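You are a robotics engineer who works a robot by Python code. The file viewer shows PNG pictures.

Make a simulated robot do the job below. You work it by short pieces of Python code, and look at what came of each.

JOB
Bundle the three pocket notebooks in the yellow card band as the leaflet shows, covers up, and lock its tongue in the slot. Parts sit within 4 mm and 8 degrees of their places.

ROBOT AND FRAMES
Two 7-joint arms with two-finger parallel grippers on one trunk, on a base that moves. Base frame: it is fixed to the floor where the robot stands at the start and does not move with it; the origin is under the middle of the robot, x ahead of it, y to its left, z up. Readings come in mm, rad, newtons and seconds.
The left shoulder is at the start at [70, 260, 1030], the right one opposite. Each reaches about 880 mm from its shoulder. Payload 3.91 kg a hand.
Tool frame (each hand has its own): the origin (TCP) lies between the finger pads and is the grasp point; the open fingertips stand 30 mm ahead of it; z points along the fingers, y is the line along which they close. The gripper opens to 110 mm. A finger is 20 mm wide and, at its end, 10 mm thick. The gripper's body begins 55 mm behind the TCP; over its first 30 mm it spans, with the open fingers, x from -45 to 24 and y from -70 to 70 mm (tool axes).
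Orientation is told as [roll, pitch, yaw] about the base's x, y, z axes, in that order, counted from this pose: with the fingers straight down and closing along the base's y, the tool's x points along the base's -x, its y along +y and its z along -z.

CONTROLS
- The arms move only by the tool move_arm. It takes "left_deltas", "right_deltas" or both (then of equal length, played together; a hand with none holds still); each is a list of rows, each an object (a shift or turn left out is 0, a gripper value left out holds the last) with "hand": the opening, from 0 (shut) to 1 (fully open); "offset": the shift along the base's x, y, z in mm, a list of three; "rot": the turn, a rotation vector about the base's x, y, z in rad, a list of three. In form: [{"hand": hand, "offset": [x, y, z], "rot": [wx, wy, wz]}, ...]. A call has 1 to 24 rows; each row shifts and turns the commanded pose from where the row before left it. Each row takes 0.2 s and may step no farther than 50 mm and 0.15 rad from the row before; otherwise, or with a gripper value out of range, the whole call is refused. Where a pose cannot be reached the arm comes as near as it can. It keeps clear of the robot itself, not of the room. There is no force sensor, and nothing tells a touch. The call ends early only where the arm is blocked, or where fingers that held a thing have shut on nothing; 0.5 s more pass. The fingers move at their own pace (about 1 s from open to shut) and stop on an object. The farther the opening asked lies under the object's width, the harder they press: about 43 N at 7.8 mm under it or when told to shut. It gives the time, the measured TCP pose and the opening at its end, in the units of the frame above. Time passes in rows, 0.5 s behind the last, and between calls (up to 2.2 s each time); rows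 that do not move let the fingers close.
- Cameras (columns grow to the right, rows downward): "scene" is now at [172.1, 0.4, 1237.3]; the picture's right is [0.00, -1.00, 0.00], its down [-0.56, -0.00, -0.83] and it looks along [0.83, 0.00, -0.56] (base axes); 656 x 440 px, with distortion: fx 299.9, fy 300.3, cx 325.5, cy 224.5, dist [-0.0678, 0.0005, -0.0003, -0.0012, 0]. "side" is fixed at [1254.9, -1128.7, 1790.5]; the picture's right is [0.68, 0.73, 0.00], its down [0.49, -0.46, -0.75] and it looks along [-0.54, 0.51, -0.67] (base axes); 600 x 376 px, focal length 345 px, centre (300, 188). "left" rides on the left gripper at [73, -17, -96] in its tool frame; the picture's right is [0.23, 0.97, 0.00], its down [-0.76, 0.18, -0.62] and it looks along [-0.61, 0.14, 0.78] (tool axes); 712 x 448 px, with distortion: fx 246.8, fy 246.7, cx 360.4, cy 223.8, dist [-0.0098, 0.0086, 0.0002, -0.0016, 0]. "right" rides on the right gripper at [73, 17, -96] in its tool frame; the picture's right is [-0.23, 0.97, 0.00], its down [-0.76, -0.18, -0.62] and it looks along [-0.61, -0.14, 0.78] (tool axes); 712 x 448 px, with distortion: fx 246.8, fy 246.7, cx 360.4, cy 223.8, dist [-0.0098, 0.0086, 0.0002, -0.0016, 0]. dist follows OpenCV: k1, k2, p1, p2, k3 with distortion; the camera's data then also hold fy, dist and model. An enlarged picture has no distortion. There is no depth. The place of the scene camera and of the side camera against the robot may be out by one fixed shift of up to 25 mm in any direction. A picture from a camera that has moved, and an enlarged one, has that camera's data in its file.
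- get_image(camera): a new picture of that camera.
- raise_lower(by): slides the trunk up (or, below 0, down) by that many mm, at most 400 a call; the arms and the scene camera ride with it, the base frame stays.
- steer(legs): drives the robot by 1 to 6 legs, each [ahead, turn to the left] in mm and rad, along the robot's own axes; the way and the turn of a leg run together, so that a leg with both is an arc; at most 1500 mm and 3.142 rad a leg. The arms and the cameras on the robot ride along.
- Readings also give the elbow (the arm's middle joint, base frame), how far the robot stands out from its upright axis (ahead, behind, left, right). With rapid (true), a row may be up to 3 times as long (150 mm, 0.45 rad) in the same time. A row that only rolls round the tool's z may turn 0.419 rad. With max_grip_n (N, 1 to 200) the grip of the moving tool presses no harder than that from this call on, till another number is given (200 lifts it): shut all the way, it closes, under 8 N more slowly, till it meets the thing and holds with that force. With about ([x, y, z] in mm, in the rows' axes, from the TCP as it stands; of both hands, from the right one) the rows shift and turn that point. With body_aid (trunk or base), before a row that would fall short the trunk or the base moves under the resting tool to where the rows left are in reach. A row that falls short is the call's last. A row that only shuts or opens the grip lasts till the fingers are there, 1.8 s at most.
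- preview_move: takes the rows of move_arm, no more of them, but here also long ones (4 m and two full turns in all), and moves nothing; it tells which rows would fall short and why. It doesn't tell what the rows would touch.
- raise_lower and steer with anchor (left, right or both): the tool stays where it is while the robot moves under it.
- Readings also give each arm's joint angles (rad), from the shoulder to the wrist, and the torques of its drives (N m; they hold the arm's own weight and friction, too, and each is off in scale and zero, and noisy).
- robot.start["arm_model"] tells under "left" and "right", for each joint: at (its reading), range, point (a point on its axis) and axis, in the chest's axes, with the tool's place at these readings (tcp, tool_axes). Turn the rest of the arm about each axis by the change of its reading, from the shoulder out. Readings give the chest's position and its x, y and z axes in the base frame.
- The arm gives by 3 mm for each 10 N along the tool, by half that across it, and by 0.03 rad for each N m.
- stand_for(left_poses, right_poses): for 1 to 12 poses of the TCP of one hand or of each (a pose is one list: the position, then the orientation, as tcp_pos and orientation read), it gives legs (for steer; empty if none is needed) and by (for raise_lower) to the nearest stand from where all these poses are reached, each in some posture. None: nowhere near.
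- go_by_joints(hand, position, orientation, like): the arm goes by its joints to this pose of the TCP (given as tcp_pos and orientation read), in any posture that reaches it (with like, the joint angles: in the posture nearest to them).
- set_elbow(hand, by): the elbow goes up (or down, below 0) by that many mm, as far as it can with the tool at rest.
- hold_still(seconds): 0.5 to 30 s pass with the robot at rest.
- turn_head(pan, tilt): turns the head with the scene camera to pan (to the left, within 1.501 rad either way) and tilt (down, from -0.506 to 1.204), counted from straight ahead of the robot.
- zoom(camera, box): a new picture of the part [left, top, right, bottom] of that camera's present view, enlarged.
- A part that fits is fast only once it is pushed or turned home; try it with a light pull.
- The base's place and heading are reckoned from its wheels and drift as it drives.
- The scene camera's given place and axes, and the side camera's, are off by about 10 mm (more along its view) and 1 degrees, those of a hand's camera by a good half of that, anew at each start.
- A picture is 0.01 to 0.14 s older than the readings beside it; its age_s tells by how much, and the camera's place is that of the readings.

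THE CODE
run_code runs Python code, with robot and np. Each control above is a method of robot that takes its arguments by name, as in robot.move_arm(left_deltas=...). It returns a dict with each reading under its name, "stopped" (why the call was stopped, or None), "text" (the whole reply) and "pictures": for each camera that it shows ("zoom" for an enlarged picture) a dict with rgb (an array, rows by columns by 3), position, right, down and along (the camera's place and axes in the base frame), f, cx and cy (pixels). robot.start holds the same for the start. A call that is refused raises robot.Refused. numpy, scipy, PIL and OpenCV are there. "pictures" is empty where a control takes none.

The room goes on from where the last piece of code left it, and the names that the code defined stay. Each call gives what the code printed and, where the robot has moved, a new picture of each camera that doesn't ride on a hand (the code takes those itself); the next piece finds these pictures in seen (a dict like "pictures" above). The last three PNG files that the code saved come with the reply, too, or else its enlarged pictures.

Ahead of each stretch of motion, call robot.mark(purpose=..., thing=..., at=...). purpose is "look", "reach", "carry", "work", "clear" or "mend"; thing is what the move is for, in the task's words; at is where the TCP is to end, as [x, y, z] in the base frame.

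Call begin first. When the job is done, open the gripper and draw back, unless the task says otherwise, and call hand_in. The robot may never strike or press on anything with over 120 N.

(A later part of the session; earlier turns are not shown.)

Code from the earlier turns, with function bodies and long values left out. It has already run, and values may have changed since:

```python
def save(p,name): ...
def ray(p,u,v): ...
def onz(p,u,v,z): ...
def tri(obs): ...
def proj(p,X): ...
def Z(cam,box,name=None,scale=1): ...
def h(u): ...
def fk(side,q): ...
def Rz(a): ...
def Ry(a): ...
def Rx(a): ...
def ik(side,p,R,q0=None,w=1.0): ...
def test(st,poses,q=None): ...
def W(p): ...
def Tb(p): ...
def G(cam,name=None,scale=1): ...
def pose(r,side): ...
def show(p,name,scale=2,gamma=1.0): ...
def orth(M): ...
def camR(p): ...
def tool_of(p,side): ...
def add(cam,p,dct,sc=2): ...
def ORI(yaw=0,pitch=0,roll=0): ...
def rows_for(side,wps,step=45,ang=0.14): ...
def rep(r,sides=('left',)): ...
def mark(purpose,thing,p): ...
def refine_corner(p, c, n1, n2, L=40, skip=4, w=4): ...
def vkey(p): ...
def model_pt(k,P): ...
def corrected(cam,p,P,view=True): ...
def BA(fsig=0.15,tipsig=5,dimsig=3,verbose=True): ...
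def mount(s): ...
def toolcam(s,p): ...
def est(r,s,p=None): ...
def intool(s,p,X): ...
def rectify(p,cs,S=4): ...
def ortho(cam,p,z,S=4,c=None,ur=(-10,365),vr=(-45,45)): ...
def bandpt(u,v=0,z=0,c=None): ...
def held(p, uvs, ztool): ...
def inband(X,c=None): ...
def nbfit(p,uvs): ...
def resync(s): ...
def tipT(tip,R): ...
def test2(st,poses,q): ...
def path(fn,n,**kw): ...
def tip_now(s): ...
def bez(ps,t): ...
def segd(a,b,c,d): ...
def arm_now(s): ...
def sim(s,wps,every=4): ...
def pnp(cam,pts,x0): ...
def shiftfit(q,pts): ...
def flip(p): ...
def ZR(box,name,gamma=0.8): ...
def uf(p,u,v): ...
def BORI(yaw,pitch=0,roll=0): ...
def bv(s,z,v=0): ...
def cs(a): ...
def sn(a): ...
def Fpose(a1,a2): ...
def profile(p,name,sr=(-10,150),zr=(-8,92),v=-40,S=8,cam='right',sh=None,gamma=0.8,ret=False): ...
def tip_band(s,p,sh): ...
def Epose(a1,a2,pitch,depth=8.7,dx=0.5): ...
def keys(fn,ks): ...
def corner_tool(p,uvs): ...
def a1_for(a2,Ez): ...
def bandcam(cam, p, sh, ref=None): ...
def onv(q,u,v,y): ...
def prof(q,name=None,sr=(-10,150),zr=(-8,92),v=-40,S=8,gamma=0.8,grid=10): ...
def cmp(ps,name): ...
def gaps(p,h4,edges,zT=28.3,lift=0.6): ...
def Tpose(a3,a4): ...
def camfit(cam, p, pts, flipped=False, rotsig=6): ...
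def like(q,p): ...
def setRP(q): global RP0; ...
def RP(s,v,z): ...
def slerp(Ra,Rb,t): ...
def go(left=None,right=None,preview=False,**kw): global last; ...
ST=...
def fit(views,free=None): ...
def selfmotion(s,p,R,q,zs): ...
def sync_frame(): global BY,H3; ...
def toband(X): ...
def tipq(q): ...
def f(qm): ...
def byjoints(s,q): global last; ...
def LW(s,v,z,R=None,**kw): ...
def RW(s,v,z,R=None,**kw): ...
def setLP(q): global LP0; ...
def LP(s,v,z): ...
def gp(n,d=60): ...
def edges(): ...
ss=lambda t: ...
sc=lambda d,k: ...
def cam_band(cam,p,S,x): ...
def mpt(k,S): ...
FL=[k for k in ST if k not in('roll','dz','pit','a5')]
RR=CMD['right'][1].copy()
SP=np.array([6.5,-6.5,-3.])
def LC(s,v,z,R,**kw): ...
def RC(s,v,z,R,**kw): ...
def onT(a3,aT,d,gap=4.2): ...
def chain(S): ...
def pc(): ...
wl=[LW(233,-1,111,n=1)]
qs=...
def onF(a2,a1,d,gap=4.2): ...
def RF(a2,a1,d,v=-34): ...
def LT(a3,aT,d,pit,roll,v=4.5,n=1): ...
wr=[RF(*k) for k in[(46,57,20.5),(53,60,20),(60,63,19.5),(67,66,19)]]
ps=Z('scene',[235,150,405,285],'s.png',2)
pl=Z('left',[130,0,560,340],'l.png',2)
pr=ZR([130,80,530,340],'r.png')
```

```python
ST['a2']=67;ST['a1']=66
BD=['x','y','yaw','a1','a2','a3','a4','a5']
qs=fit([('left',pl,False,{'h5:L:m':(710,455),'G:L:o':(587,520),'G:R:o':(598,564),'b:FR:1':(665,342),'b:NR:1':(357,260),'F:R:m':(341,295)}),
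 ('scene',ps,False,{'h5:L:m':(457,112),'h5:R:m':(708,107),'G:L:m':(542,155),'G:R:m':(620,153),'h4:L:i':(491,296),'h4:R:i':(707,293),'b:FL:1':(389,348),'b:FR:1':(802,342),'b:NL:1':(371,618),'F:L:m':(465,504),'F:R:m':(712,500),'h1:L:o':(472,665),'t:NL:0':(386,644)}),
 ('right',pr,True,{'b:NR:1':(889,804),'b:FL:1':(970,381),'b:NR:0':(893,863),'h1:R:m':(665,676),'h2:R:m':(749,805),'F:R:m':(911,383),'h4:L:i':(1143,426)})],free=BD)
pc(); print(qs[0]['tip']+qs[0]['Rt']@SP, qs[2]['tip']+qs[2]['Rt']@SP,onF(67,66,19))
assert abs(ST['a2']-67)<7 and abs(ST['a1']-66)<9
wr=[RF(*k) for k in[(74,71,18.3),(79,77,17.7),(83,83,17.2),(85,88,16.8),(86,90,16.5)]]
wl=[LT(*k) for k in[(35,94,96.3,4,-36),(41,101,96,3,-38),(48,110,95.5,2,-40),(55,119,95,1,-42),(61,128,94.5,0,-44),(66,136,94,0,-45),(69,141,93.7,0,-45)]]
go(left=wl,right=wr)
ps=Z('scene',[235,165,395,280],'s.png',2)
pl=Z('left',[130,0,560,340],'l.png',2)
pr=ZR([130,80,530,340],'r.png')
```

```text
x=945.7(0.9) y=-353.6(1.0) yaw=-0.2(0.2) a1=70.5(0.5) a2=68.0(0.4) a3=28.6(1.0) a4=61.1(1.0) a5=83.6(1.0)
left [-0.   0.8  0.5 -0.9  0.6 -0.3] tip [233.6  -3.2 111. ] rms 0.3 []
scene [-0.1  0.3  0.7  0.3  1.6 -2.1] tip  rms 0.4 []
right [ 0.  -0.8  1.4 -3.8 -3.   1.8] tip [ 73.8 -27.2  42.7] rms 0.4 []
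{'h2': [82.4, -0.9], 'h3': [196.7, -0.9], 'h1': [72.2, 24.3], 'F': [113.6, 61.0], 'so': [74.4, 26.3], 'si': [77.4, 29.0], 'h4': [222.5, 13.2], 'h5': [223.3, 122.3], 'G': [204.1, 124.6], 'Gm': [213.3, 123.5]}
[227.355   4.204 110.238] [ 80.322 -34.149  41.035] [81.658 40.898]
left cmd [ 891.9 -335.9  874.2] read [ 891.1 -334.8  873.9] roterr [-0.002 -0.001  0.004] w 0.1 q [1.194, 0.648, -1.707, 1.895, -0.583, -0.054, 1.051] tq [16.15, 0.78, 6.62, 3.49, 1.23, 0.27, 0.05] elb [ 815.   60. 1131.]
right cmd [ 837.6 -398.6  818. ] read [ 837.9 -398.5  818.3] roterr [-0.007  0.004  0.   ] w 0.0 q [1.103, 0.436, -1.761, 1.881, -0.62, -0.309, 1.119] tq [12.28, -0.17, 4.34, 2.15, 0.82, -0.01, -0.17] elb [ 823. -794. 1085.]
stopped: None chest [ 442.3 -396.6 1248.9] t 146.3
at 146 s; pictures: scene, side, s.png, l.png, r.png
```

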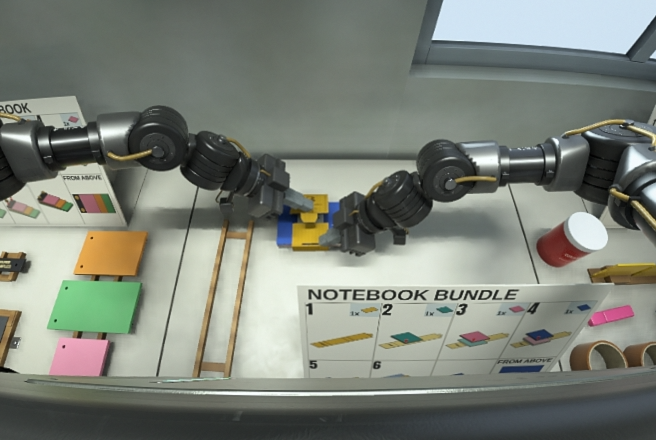

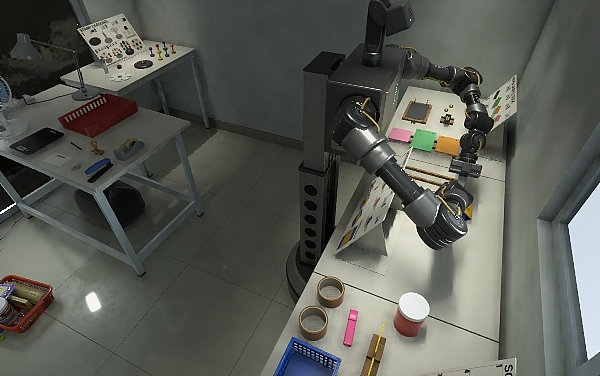

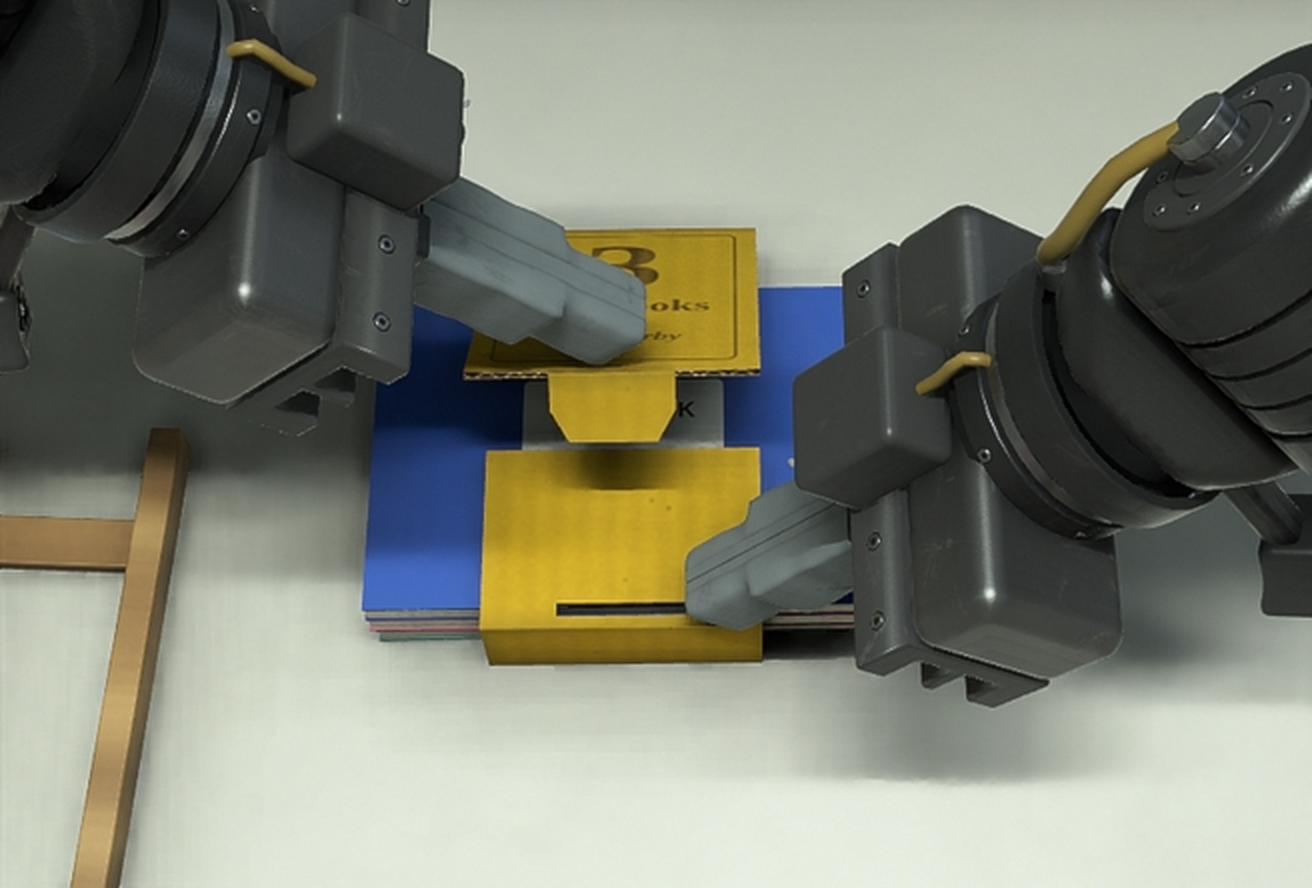

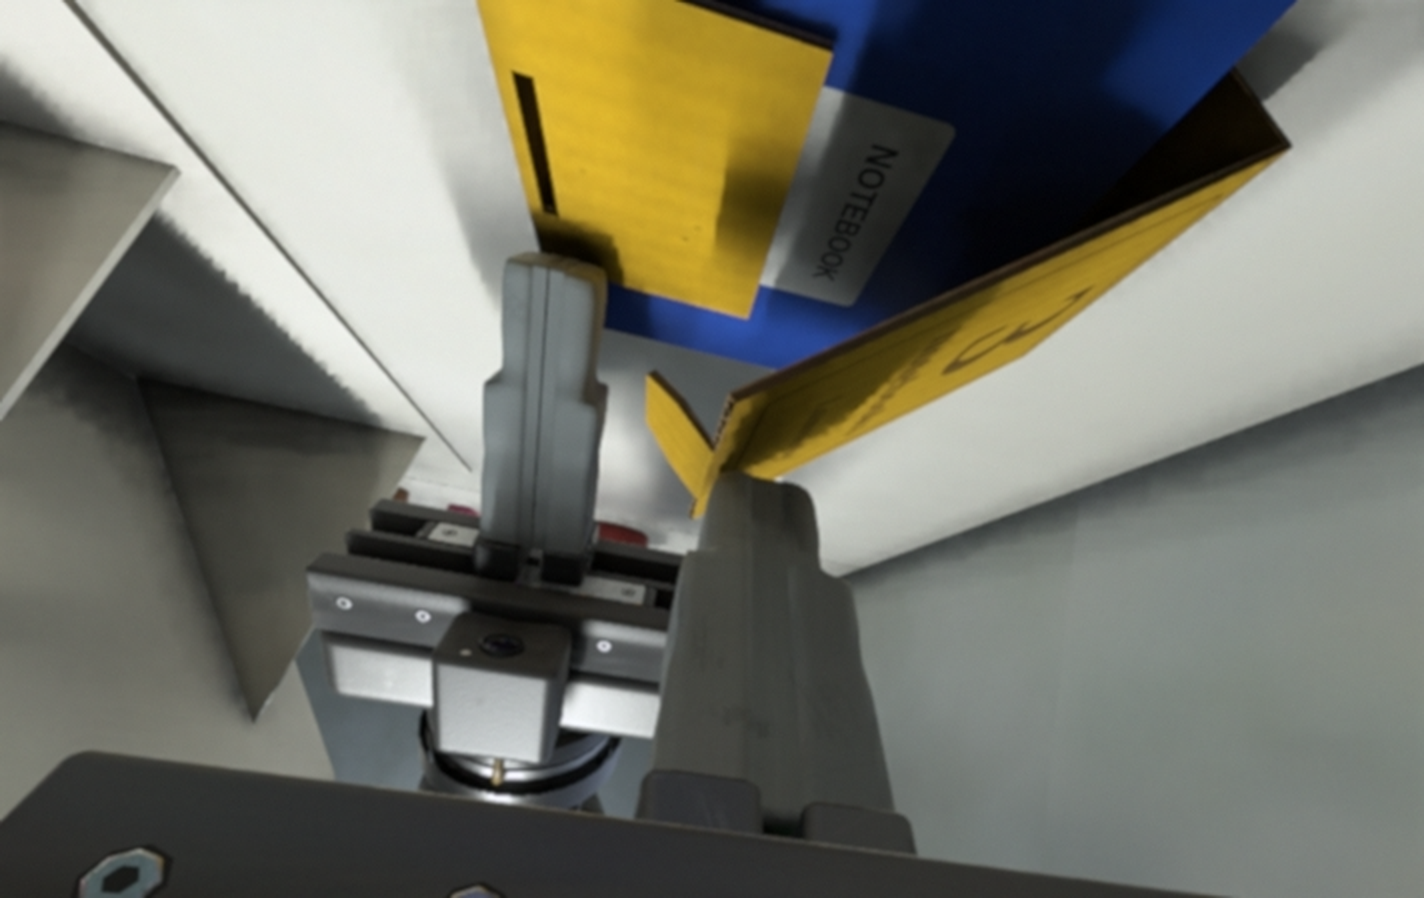

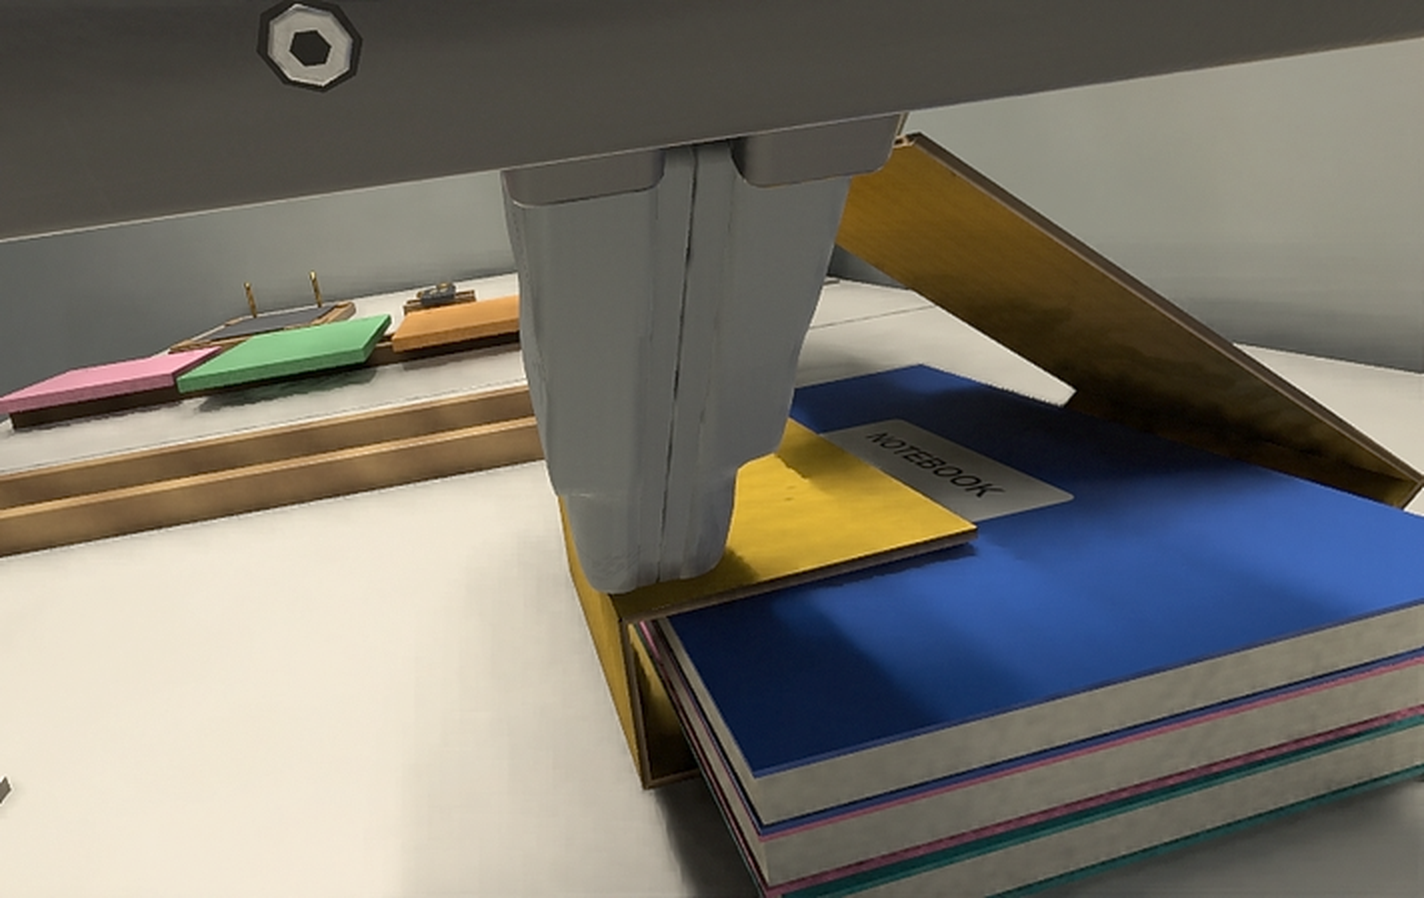

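```python
ST.update(a2=88,a1=91,a3=69,a4=72)
qs=fit([('left',pl,False,{'h5:L:m':(733,397),'h5:R:m':(693,517),'G:L:o':(646,377),'G:R:o':(647,423),'F:R:o':(749,319),'F:L:o':(833,51),'h4:L:o':(1291,147),'h4:R:o':(1025,355),'so:L:o':(512,71),'si:L:o':(532,76),'so:R:o':(543,212),'si:R:o':(558,215)}),
 ('scene',ps,False,{'h5:L:m':(463,377),'h5:R:m':(761,373),'G:L:o':(567,442),'G:R:o':(659,441),'h4:R:o':(755,228),'b:NL:1':(362,610),'F:L:o':(486,450),'F:R:o':(760,448),'h1:L:o':(480,630),'h2:L:o':(490,665),'h2:R:o':(762,661),'t:NL:0':(381,641),'so:L:o':(556,616),'si:L:o':(556,603)}),
 ('right',pr,True,{'b:NR:1':(755,770),'b:FL:1':(922,364),'b:NR:0':(763,836),'h1:R:m':(624,622),'h2:R:m':(646,786),'F:R:m':(976,533),'h4:L:i':(1076,388),'h4:R:i':(1417,479),'h5:R:m':(915,137)})],free=BD+['bs','bv','by'])
pc(); print(qs[0]['tip']+qs[0]['Rt']@SP,onT(69,141,93.7), qs[2]['tip']+qs[2]['Rt']@SP,onF(86,90,16.5))
def rel(P,a,b):
    c=chain(ST); A=c[a][0]; d=(c[b][0]-A); d/=np.linalg.norm(d); x=np.array([P[0],P[2]])-A; return round(float(x@d),1),round(float(abs(np.cross(d,x))),1)
print(rel(qs[0]['tip']+qs[0]['Rt']@SP,'h4','h5'),rel(qs[2]['tip']+qs[2]['Rt']@SP,'h1','F'))
```

```text
x=945.6(0.9) y=-353.7(0.9) yaw=-0.1(0.2) a1=88.9(0.5) a2=90.1(0.5) a3=42.7(0.7) a4=99.5(0.6) a5=81.5(0.8) bs=-0.2(0.2) bv=0.4(0.3) by=0.1(0.1)
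left [ 0.2  0.8  0.6  1.5 -2.7 -1.7] tip [143.3  -2.2  92.1] rms 0.6 []
scene [-0.5  0.   1.8  0.4  4.9 -0.1] tip  rms 0.7 [('G:L:o', array([2.1, 0.5]))]
right [-0.2 -0.8  1.7  1.7  3.4  1.8] tip [ 89.1 -27.1  34.4] rms 0.5 []
{'h2': [82.4, -0.9], 'h3': [196.7, -0.9], 'h1': [82.4, 26.3], 'F': [137.7, 27.3], 'so': [85.4, 26.4], 'si': [89.4, 26.4], 'h4': [218.3, 19.1], 'h5': [131.9, 85.8], 'G': [118.0, 72.5], 'Gm': [124.7, 78.9]}
[136.829   4.554  89.641] [137.061  88.779] [ 95.615 -34.047  32.676] [96.669 31.574]
(107.6, 6.0) (13.3, 6.1)
at 146 s; pictures: none, as the robot has not moved
```

```python
sync_frame(); setLP(qs[0]); setRP(qs[2])
SP=np.array([8.7,-9.5,0.])
print(qs[0]['tip']+qs[0]['Rt']@SP,rel(qs[0]['tip']+qs[0]['Rt']@SP,'h4','h5'),qs[2]['tip']+qs[2]['Rt']@SP,rel(qs[2]['tip']+qs[2]['Rt']@SP,'h1','F'))
RL=BORI(270,0,-45)
wl=[LC(s,v,z,RL,n=1) for s,v,z in[(145,4,86),(160,5,83),(175,6,76),(188,7,66),(198,7,55),(206,7,43),(212,7,32)]]
mark('work','far side wall of the card band',wl[-1]['p'])
go(left=wl)
ps=Z('scene',[235,165,395,280],'s.png',2)
pl=Z('left',[130,60,560,400],'l.png',2)
pr=ZR([60,60,460,340],'r.png')
```

```text
left rot err deg [ 0.01 -0.16  0.06]
[133.84    3.984  85.956] (107.7, 1.3) [ 98.597 -33.894  28.944] (16.2, 2.3)
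left cmd [ 970.1 -333.1  820.3] read [ 970.8 -333.1  820.5] roterr [-0.002  0.     0.001] w 0.1 q [1.173, 0.517, -1.742, 1.484, -0.546, 0.183, 0.897] tq [17.33, 0.76, 6.3, 2.9, 0.93, 0.04, 0.07] elb [ 831.   21. 1112.]
stopped: None chest [ 442.5 -396.7 1248.1] t 148.1
at 148 s; pictures: scene, side, s.png, l.png, r.png
```

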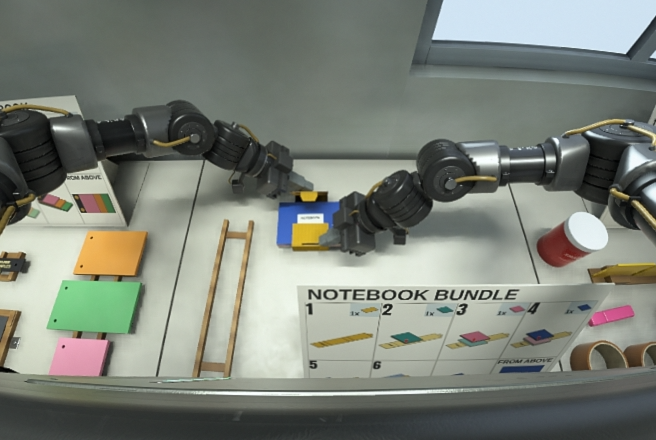

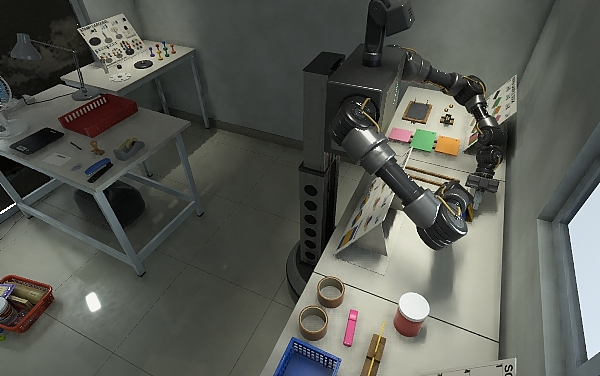

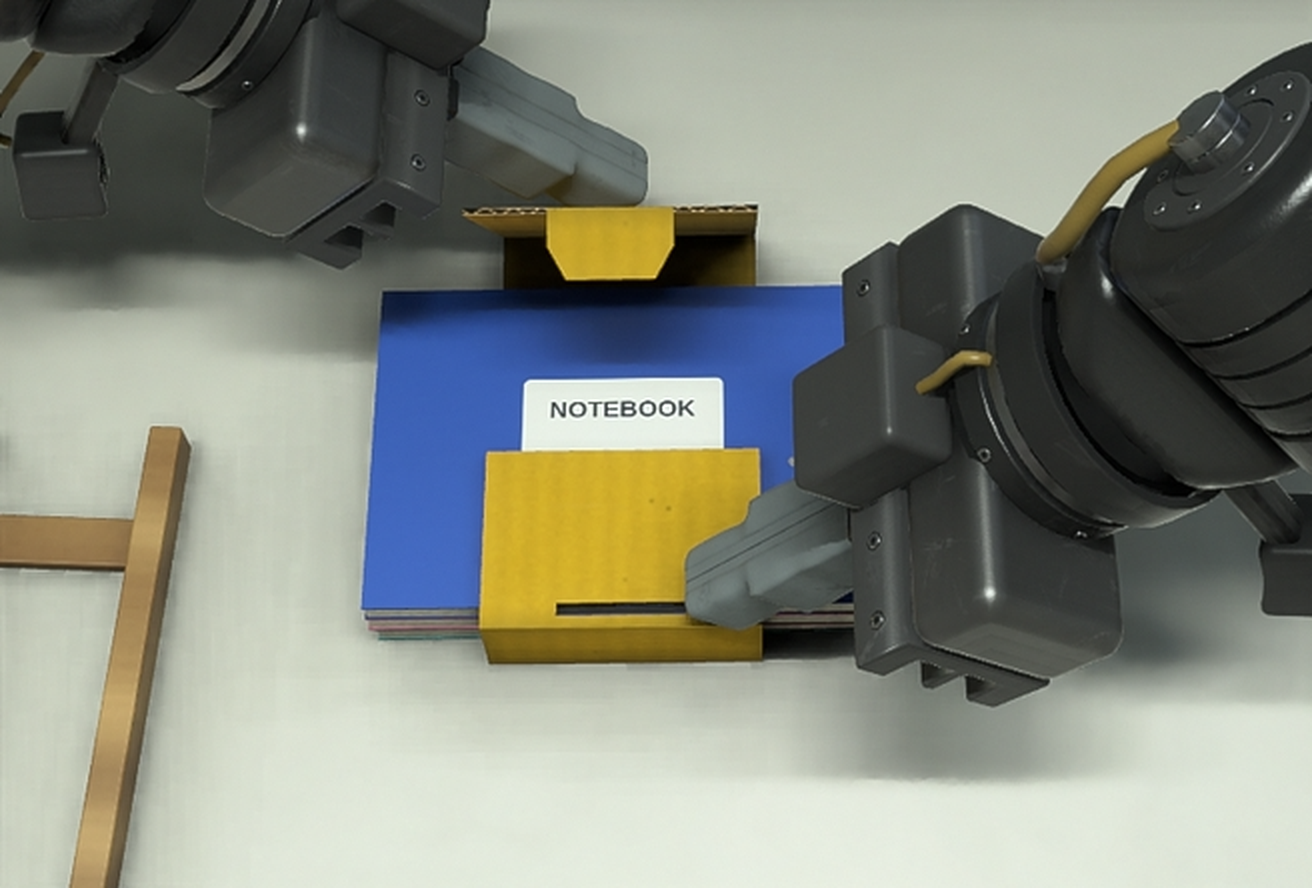

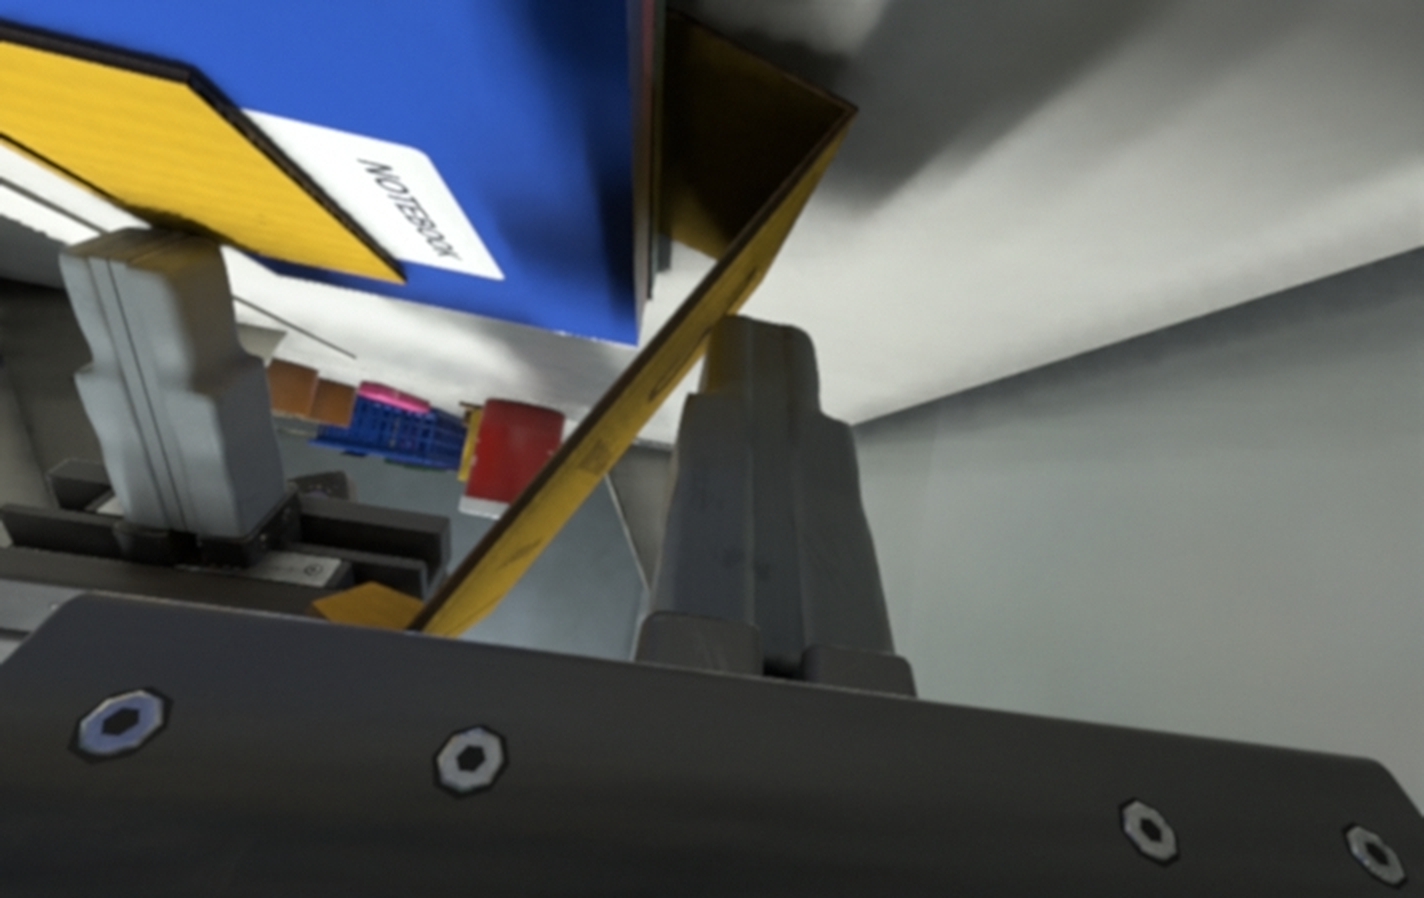

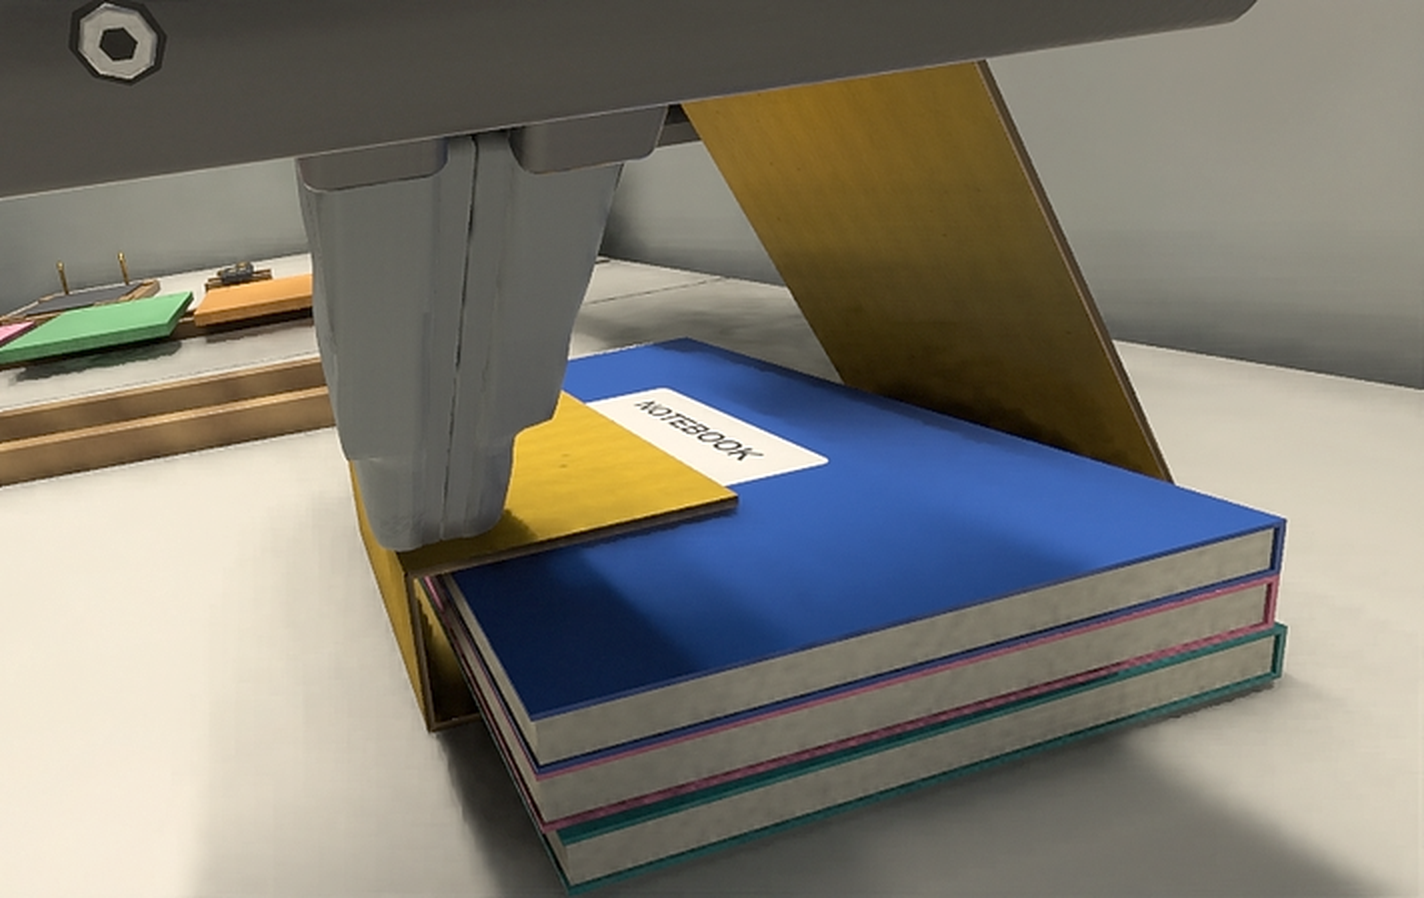

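```python
ST.update(a3=20,a4=98)
RB={'b:NR:1':(531,713),'b:FL:1':(686,338),'b:FR:1':(1286,520),'b:NR:0':(538,776),'h1:R:m':(410,574),'h2:R:m':(432,727),'F:R:m':(738,498),'t:NR:0':(568,893),'t:FR:0':(1283,678),'p:FR:0':(1275,626),'p:NR:0':(543,829),'t:FR:1':(1287,624)}
SB={'b:NL:1':(362,609),'b:FL:1':(383,291),'F:L:o':(486,451),'F:R:o':(760,448),'h1:L:o':(480,629),'h2:L:o':(490,664),'h2:R:o':(762,661),'t:NL:0':(380,640),'so:L:o':(556,616),'si:L:o':(556,603)}
qs=fit([('left',pl,False,{'h4:L:o':(858,109),'F:R:o':(405,283),'F:L:o':(187,82),'b:FR:1':(636,345),'G:L:o':(314,602)}),
 ('scene',ps,False,{'h5:L:m':(463,212),'h5:R:m':(758,208),'G:L:o':(565,279),'G:R:o':(656,278),'h4:R:i':(755,235),'h4:L:i':(503,237),**SB}),
 ('right',pr,True,RB)],free=FL+['a5'])
def con(q): return q['tip']+q['Rt']@SP
pc(); edges(); print(con(qs[0]),rel(con(qs[0]),'h4','h5'),con(qs[2]),rel(con(qs[2]),'h1','F'))
```

```text
x=945.7(0.9) y=-353.9(1.0) yaw=-0.3(0.2) a1=89.7(0.6) a2=90.2(0.5) a3=15.8(1.0) a4=102.7(0.9) ts=0.4(0.3) tv=-0.9(0.3) ty=0.4(0.2) ps=-0.1(0.3) pv=0.2(0.3) py=-0.4(0.2) bs=-0.5(0.2) bv=0.1(0.3) by=-0.0(0.2) a5=87.8(1.6)
left [ 0.3  1.   0.7 -0.3 -4.1  2.9] tip [222.    0.5  39.2] rms 0.2 []
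scene [-0.5  0.   2.1 -1.9  2.1 -2.5] tip  rms 0.6 []
right [-0.3 -1.   1.6  2.6  0.7 -1.1] tip [ 88.9 -27.2  34.1] rms 0.5 []
{'h2': [82.4, -0.9], 'h3': [196.7, -0.9], 'h1': [82.5, 26.3], 'F': [137.8, 26.4], 'so': [85.5, 26.3], 'si': [89.5, 26.3], 'h4': [225.0, 7.1], 'h5': [173.0, 103.1], 'G': [155.7, 94.6], 'Gm': [164.0, 98.7]}
t far edge at v=-40,+40: [np.float64(195.7), np.float64(195.1)] near edge at v=-17,17 [np.float64(90.5), np.float64(90.3)] v -0.9
p far edge at v=-40,+40: [np.float64(194.6), np.float64(195.1)] near edge at v=-17,17 [np.float64(89.8), np.float64(90.0)] v 0.2
b far edge at v=-40,+40: [np.float64(194.5), np.float64(194.5)] near edge at v=-17,17 [np.float64(89.5), np.float64(89.5)] v 0.1
[212.505   6.559  32.979] (28.7, 1.4) [ 98.341 -34.026  28.622] (15.9, 2.3)
at 148 s; pictures: none, as the robot has not moved
```

```python
sync_frame(); setLP(qs[0]); setRP(qs[2])
def LT(a3,a4,d,v=6.5,n=1,R=None): p=onT(a3,a3+a4,d,1.4); return LC(p[0],v,p[1],RL if R is None else R,n=n)
wl=[LT(a3,a4,28.7) for a3,a4 in[(23,98),(32,93),(42,88),(53,84),(63,80),(73,77)]]
mark('work','top panel of the card band',wl[-1]['p'])
go(left=wl)
ps=Z('scene',[235,165,395,280],'s.png',2)
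pl=Z('left',[130,30,560,370],'l.png',2)
pr=ZR([60,60,460,340],'r.png')
```

```text
left rot err deg [-0.13 -0.24  0.31]
left cmd [ 938.7 -333.1  830. ] read [ 940.2 -332.8  828.9] roterr [-0.001  0.     0.   ] w 0.1 q [1.161, 0.571, -1.728, 1.627, -0.548, 0.093, 0.93] tq [17.45, 0.86, 6.73, 3.42, 1.03, 0.42, 0.02] elb [ 822.   38. 1110.]
stopped: None chest [ 442.4 -396.5 1248.1] t 149.7
at 150 s; pictures: scene, side, s.png, l.png, r.png
```

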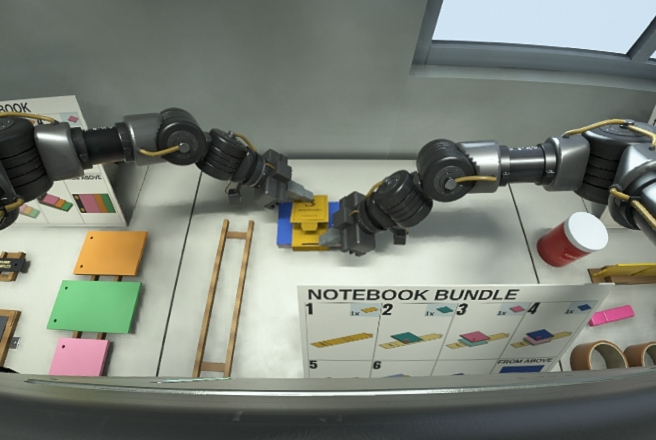

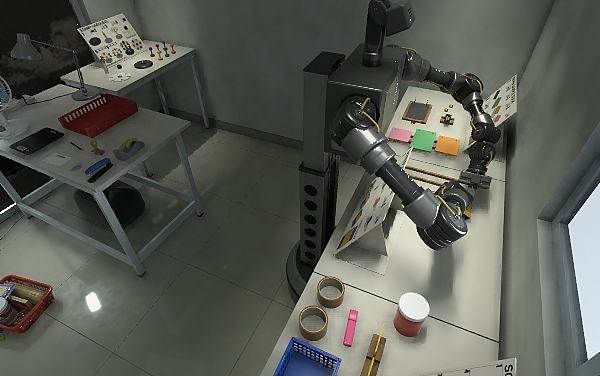

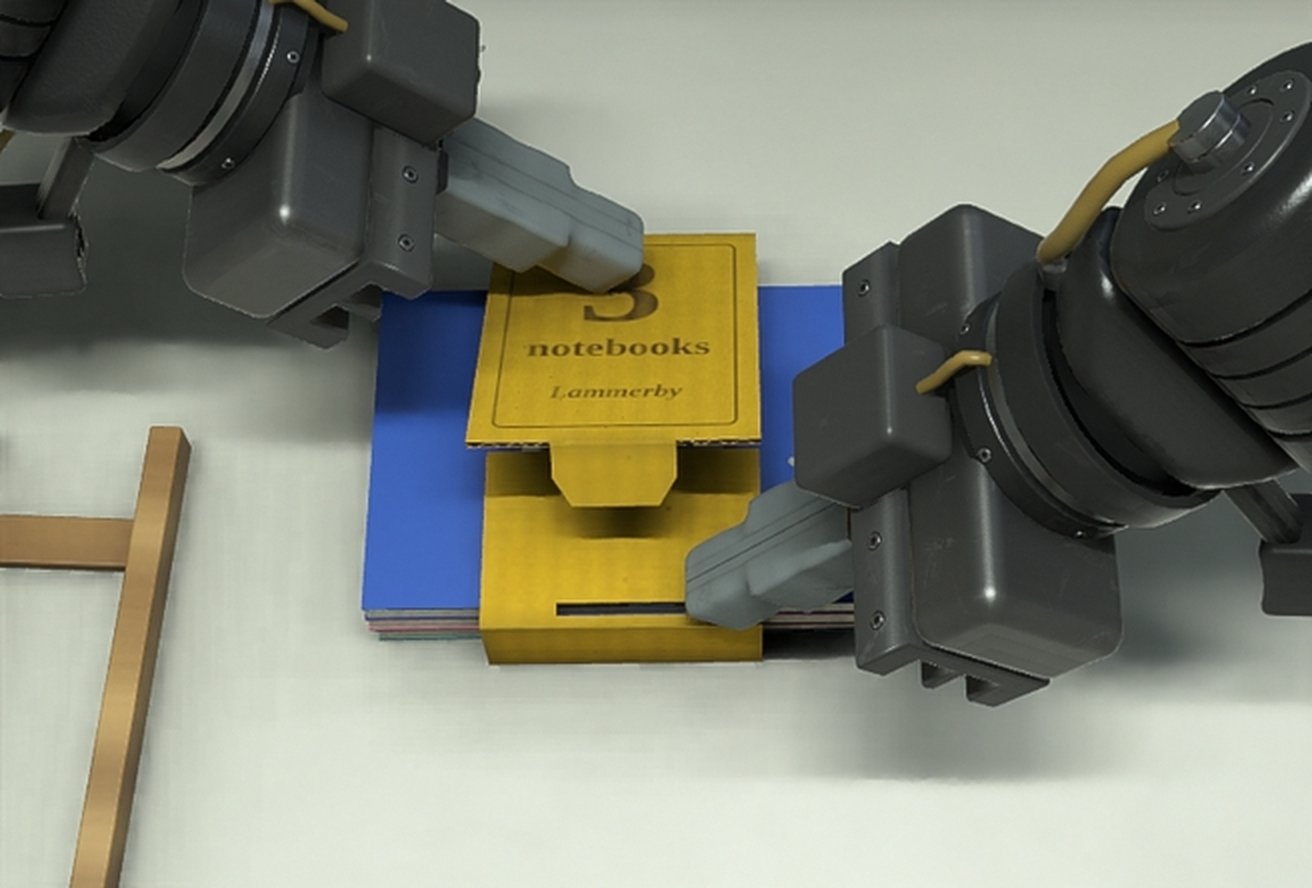

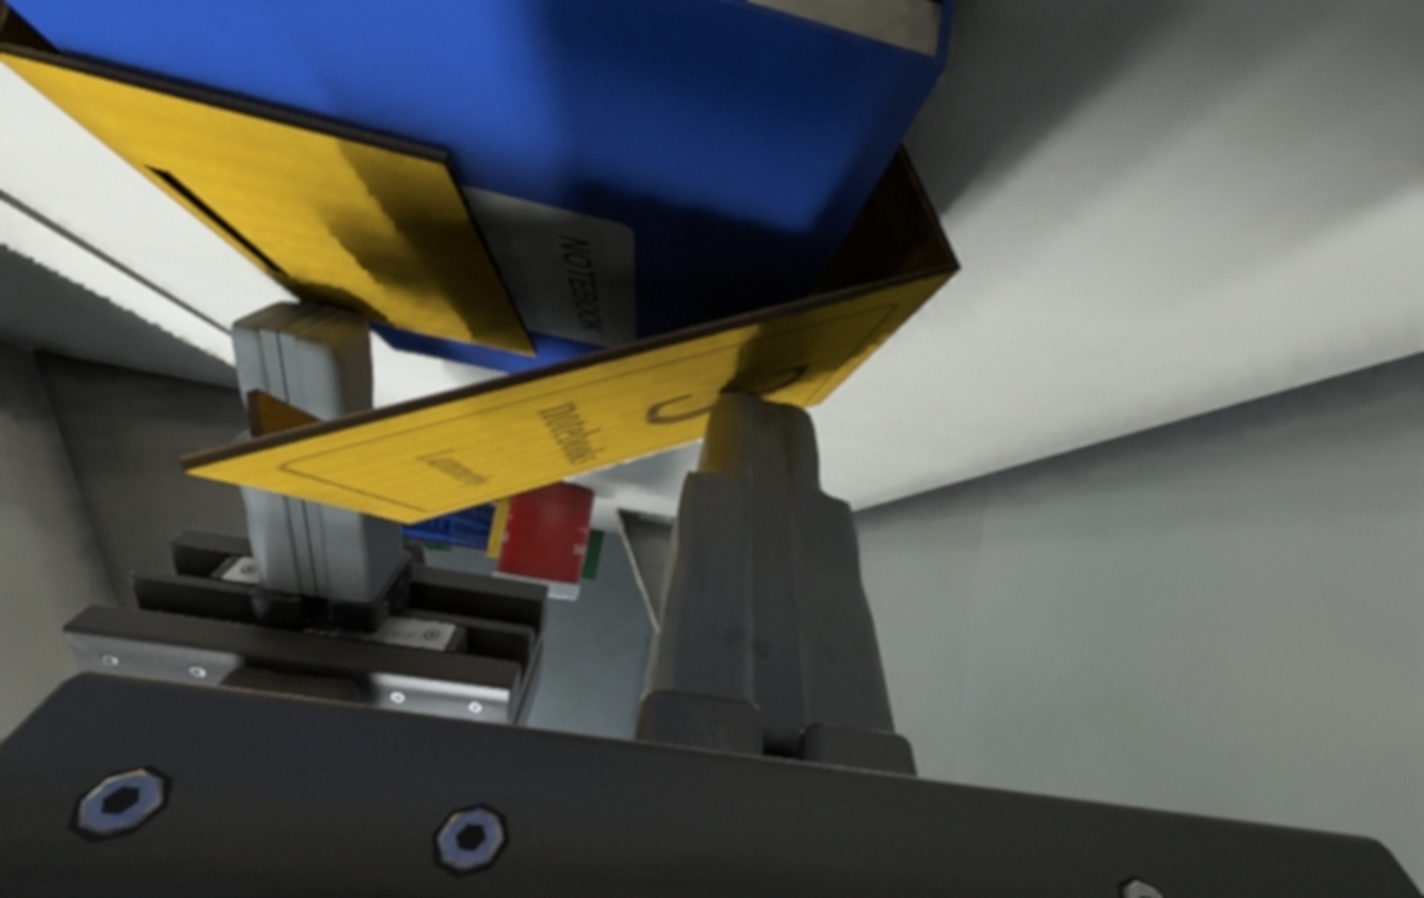

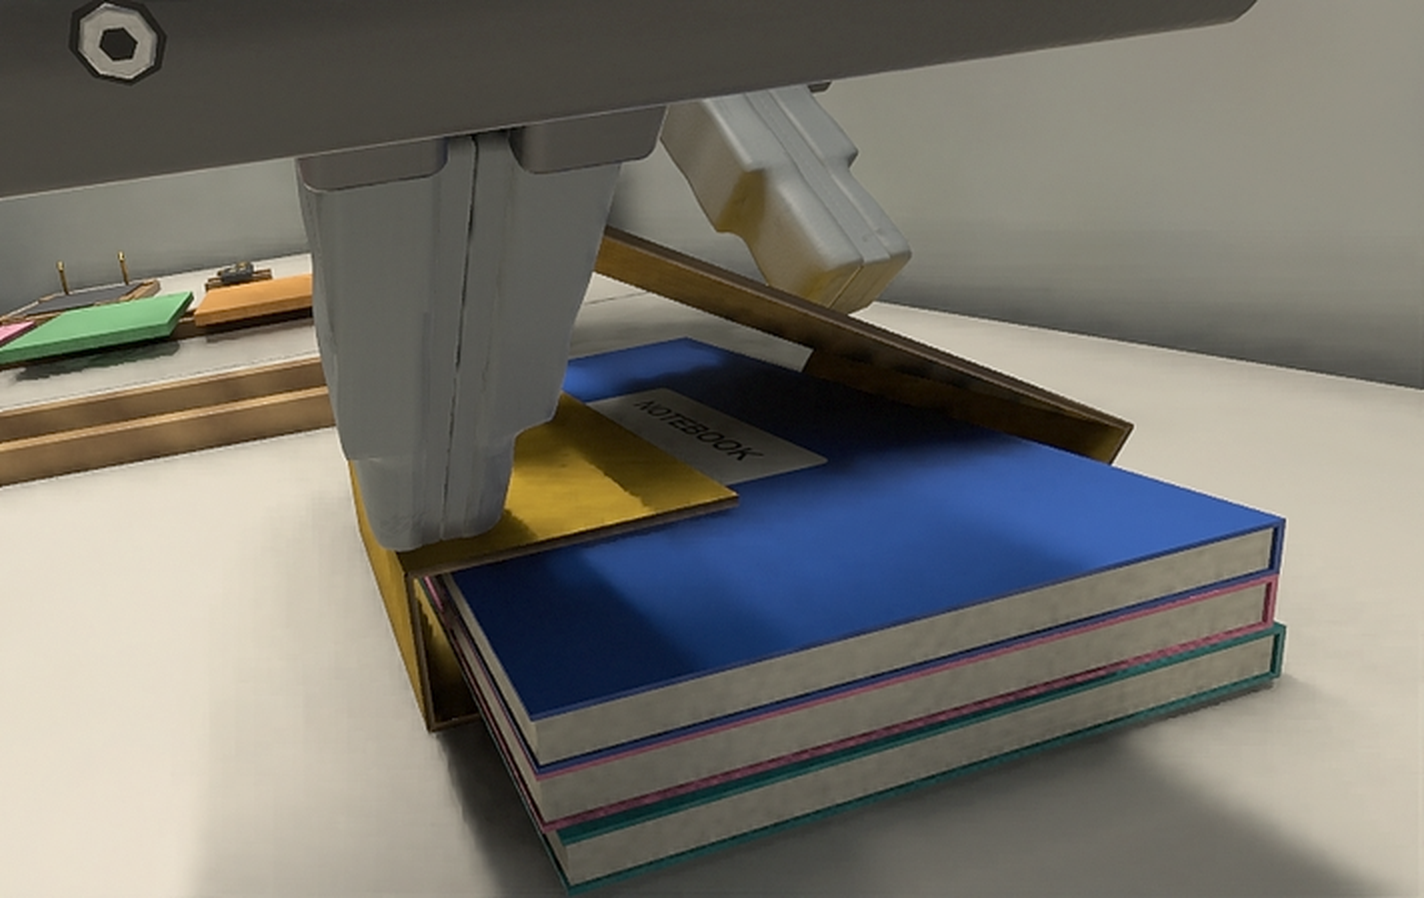

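```python
ST.update(a3=65,a4=88,a5=83.5)
qs=fit([('left',pl,False,{'h4:L:o':(961,267),'h4:R:o':(818,404),'h5:L:o':(184,473),'h5:R:o':(410,524),'F:R:o':(534,356),'F:L:o':(444,163),'b:FL:1':(943,71),'G:L:o':(246,395),'so:L:o':(146,165)}),
 ('scene',ps,False,{'h5:L:m':(467,445),'h5:R:m':(761,442),'G:L:o':(571,506),'G:R:o':(661,505),'h4:R:o':(755,234),**SB}),
 ('right',pr,True,{'h4:R:o':(1134,425),'h4:L:i':(811,348),**RB})],free=BD)
pc(); print(con(qs[0]),onT(73,150,28.7,1.4),rel(con(qs[0]),'h4','h5'),con(qs[2]),rel(con(qs[2]),'h1','F'))
```

```text
x=945.7(0.8) y=-353.9(1.0) yaw=-0.1(0.2) a1=89.9(0.4) a2=90.2(0.3) a3=55.9(0.4) a4=96.3(0.4) a5=81.8(0.8)
left [ 0.2  1.1  2.1  1.6 -1.3  0.2] tip [192.1   0.9  47.2] rms 0.9 []
scene [-0.1 -0.2  1.5 -2.8  3.6 -0.7] tip  rms 0.5 []
right [-0.2 -1.1  1.6  2.1 -0.3  0.3] tip [ 88.9 -27.1  34. ] rms 0.5 []
{'h2': [82.4, -0.9], 'h3': [196.7, -0.9], 'h1': [82.5, 26.3], 'F': [137.8, 26.2], 'so': [85.5, 26.3], 'si': [89.5, 26.3], 'h4': [213.2, 23.5], 'h5': [116.5, 74.3], 'G': [105.2, 58.6], 'Gm': [110.6, 66.2]}
[182.549   7.026  41.076] [181.141  42.778] (35.3, 1.4) [ 98.371 -33.924  28.516] (15.9, 2.2)
at 150 s; pictures: none, as the robot has not moved
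```

```python
sync_frame(); setLP(qs[0]); setRP(qs[2])
def LA_(s,v,z,psi,g,n=1,roll=-45,setg=True):
    R=BORI(270+psi,0,roll); w=dict(p=tipT(LP(s,v,z)-R@np.array([9,-g/2,0]),R),R=R,n=n)
    if setg: w['g']=g
    return w
print(BORI(315,0,-45))
wl=[LA_(*k) for k in[(192,4,41,5,14),(192,-1,40.5,11,28),(191,-6,40,18,42),(190,-11,39.5,24,56),(189,-16,39,30,56),(188,-20,38.5,35,56),(187,-22,38.5,40,56),(186,-22,38.5,45,56)]]
sim('left',wl,2)
mark('work','far side wall of the card band',wl[-1]['p'])
go(left=wl)
ps=Z('scene',[235,165,395,280],'s.png',2)
pl=Z('left',[130,0,560,340],'l.png',2)
pr=ZR([60,60,460,340],'r.png')
```

```text
left rot err deg [ 0.   -0.1   0.19]
[[-0.706  0.708 -0.002]
 [ 0.502  0.498 -0.707]
 [-0.5   -0.5   -0.707]]
1 err 0.0 [ 1.15  0.53 -1.69  1.56 -0.59  0.12  1.1 ] elb [ 826.   27. 1106.] w5 [ 947. -155. 1021.] w6 [ 954. -205.  962.] leaf 327 329 315
3 err 0.0 [ 1.12  0.5  -1.65  1.48 -0.62  0.14  1.28] elb [ 827.   16. 1096.] w5 [ 958. -159. 1014.] w6 [ 966. -209.  954.] leaf 322 335 325
5 err 0.0 [ 1.09  0.49 -1.61  1.47 -0.65  0.12  1.46] elb [ 824.   13. 1087.] w5 [ 956. -164. 1008.] w6 [ 963. -214.  950.] leaf 319 331 321
7 err 0.0 [ 1.06  0.5  -1.57  1.48 -0.67  0.11  1.61] elb [ 819.   15. 1080.] w5 [ 953. -162. 1005.] w6 [ 959. -212.  946.] leaf 319 330 319
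left cmd [ 958.8 -346.5  811.8] read [ 960.6 -347.6  812.5] roterr [-0.002  0.003  0.004] w 56.4 q [1.065, 0.501, -1.58, 1.484, -0.66, 0.106, 1.616] tq [17.99, 1.4, 6.29, 3.05, 1.04, 0.32, 0.01] elb [ 822.   16. 1080.]
stopped: None chest [ 442.3 -396.5 1248.7] t 151.8
at 152 s; pictures: scene, side, s.png, l.png, r.png
```

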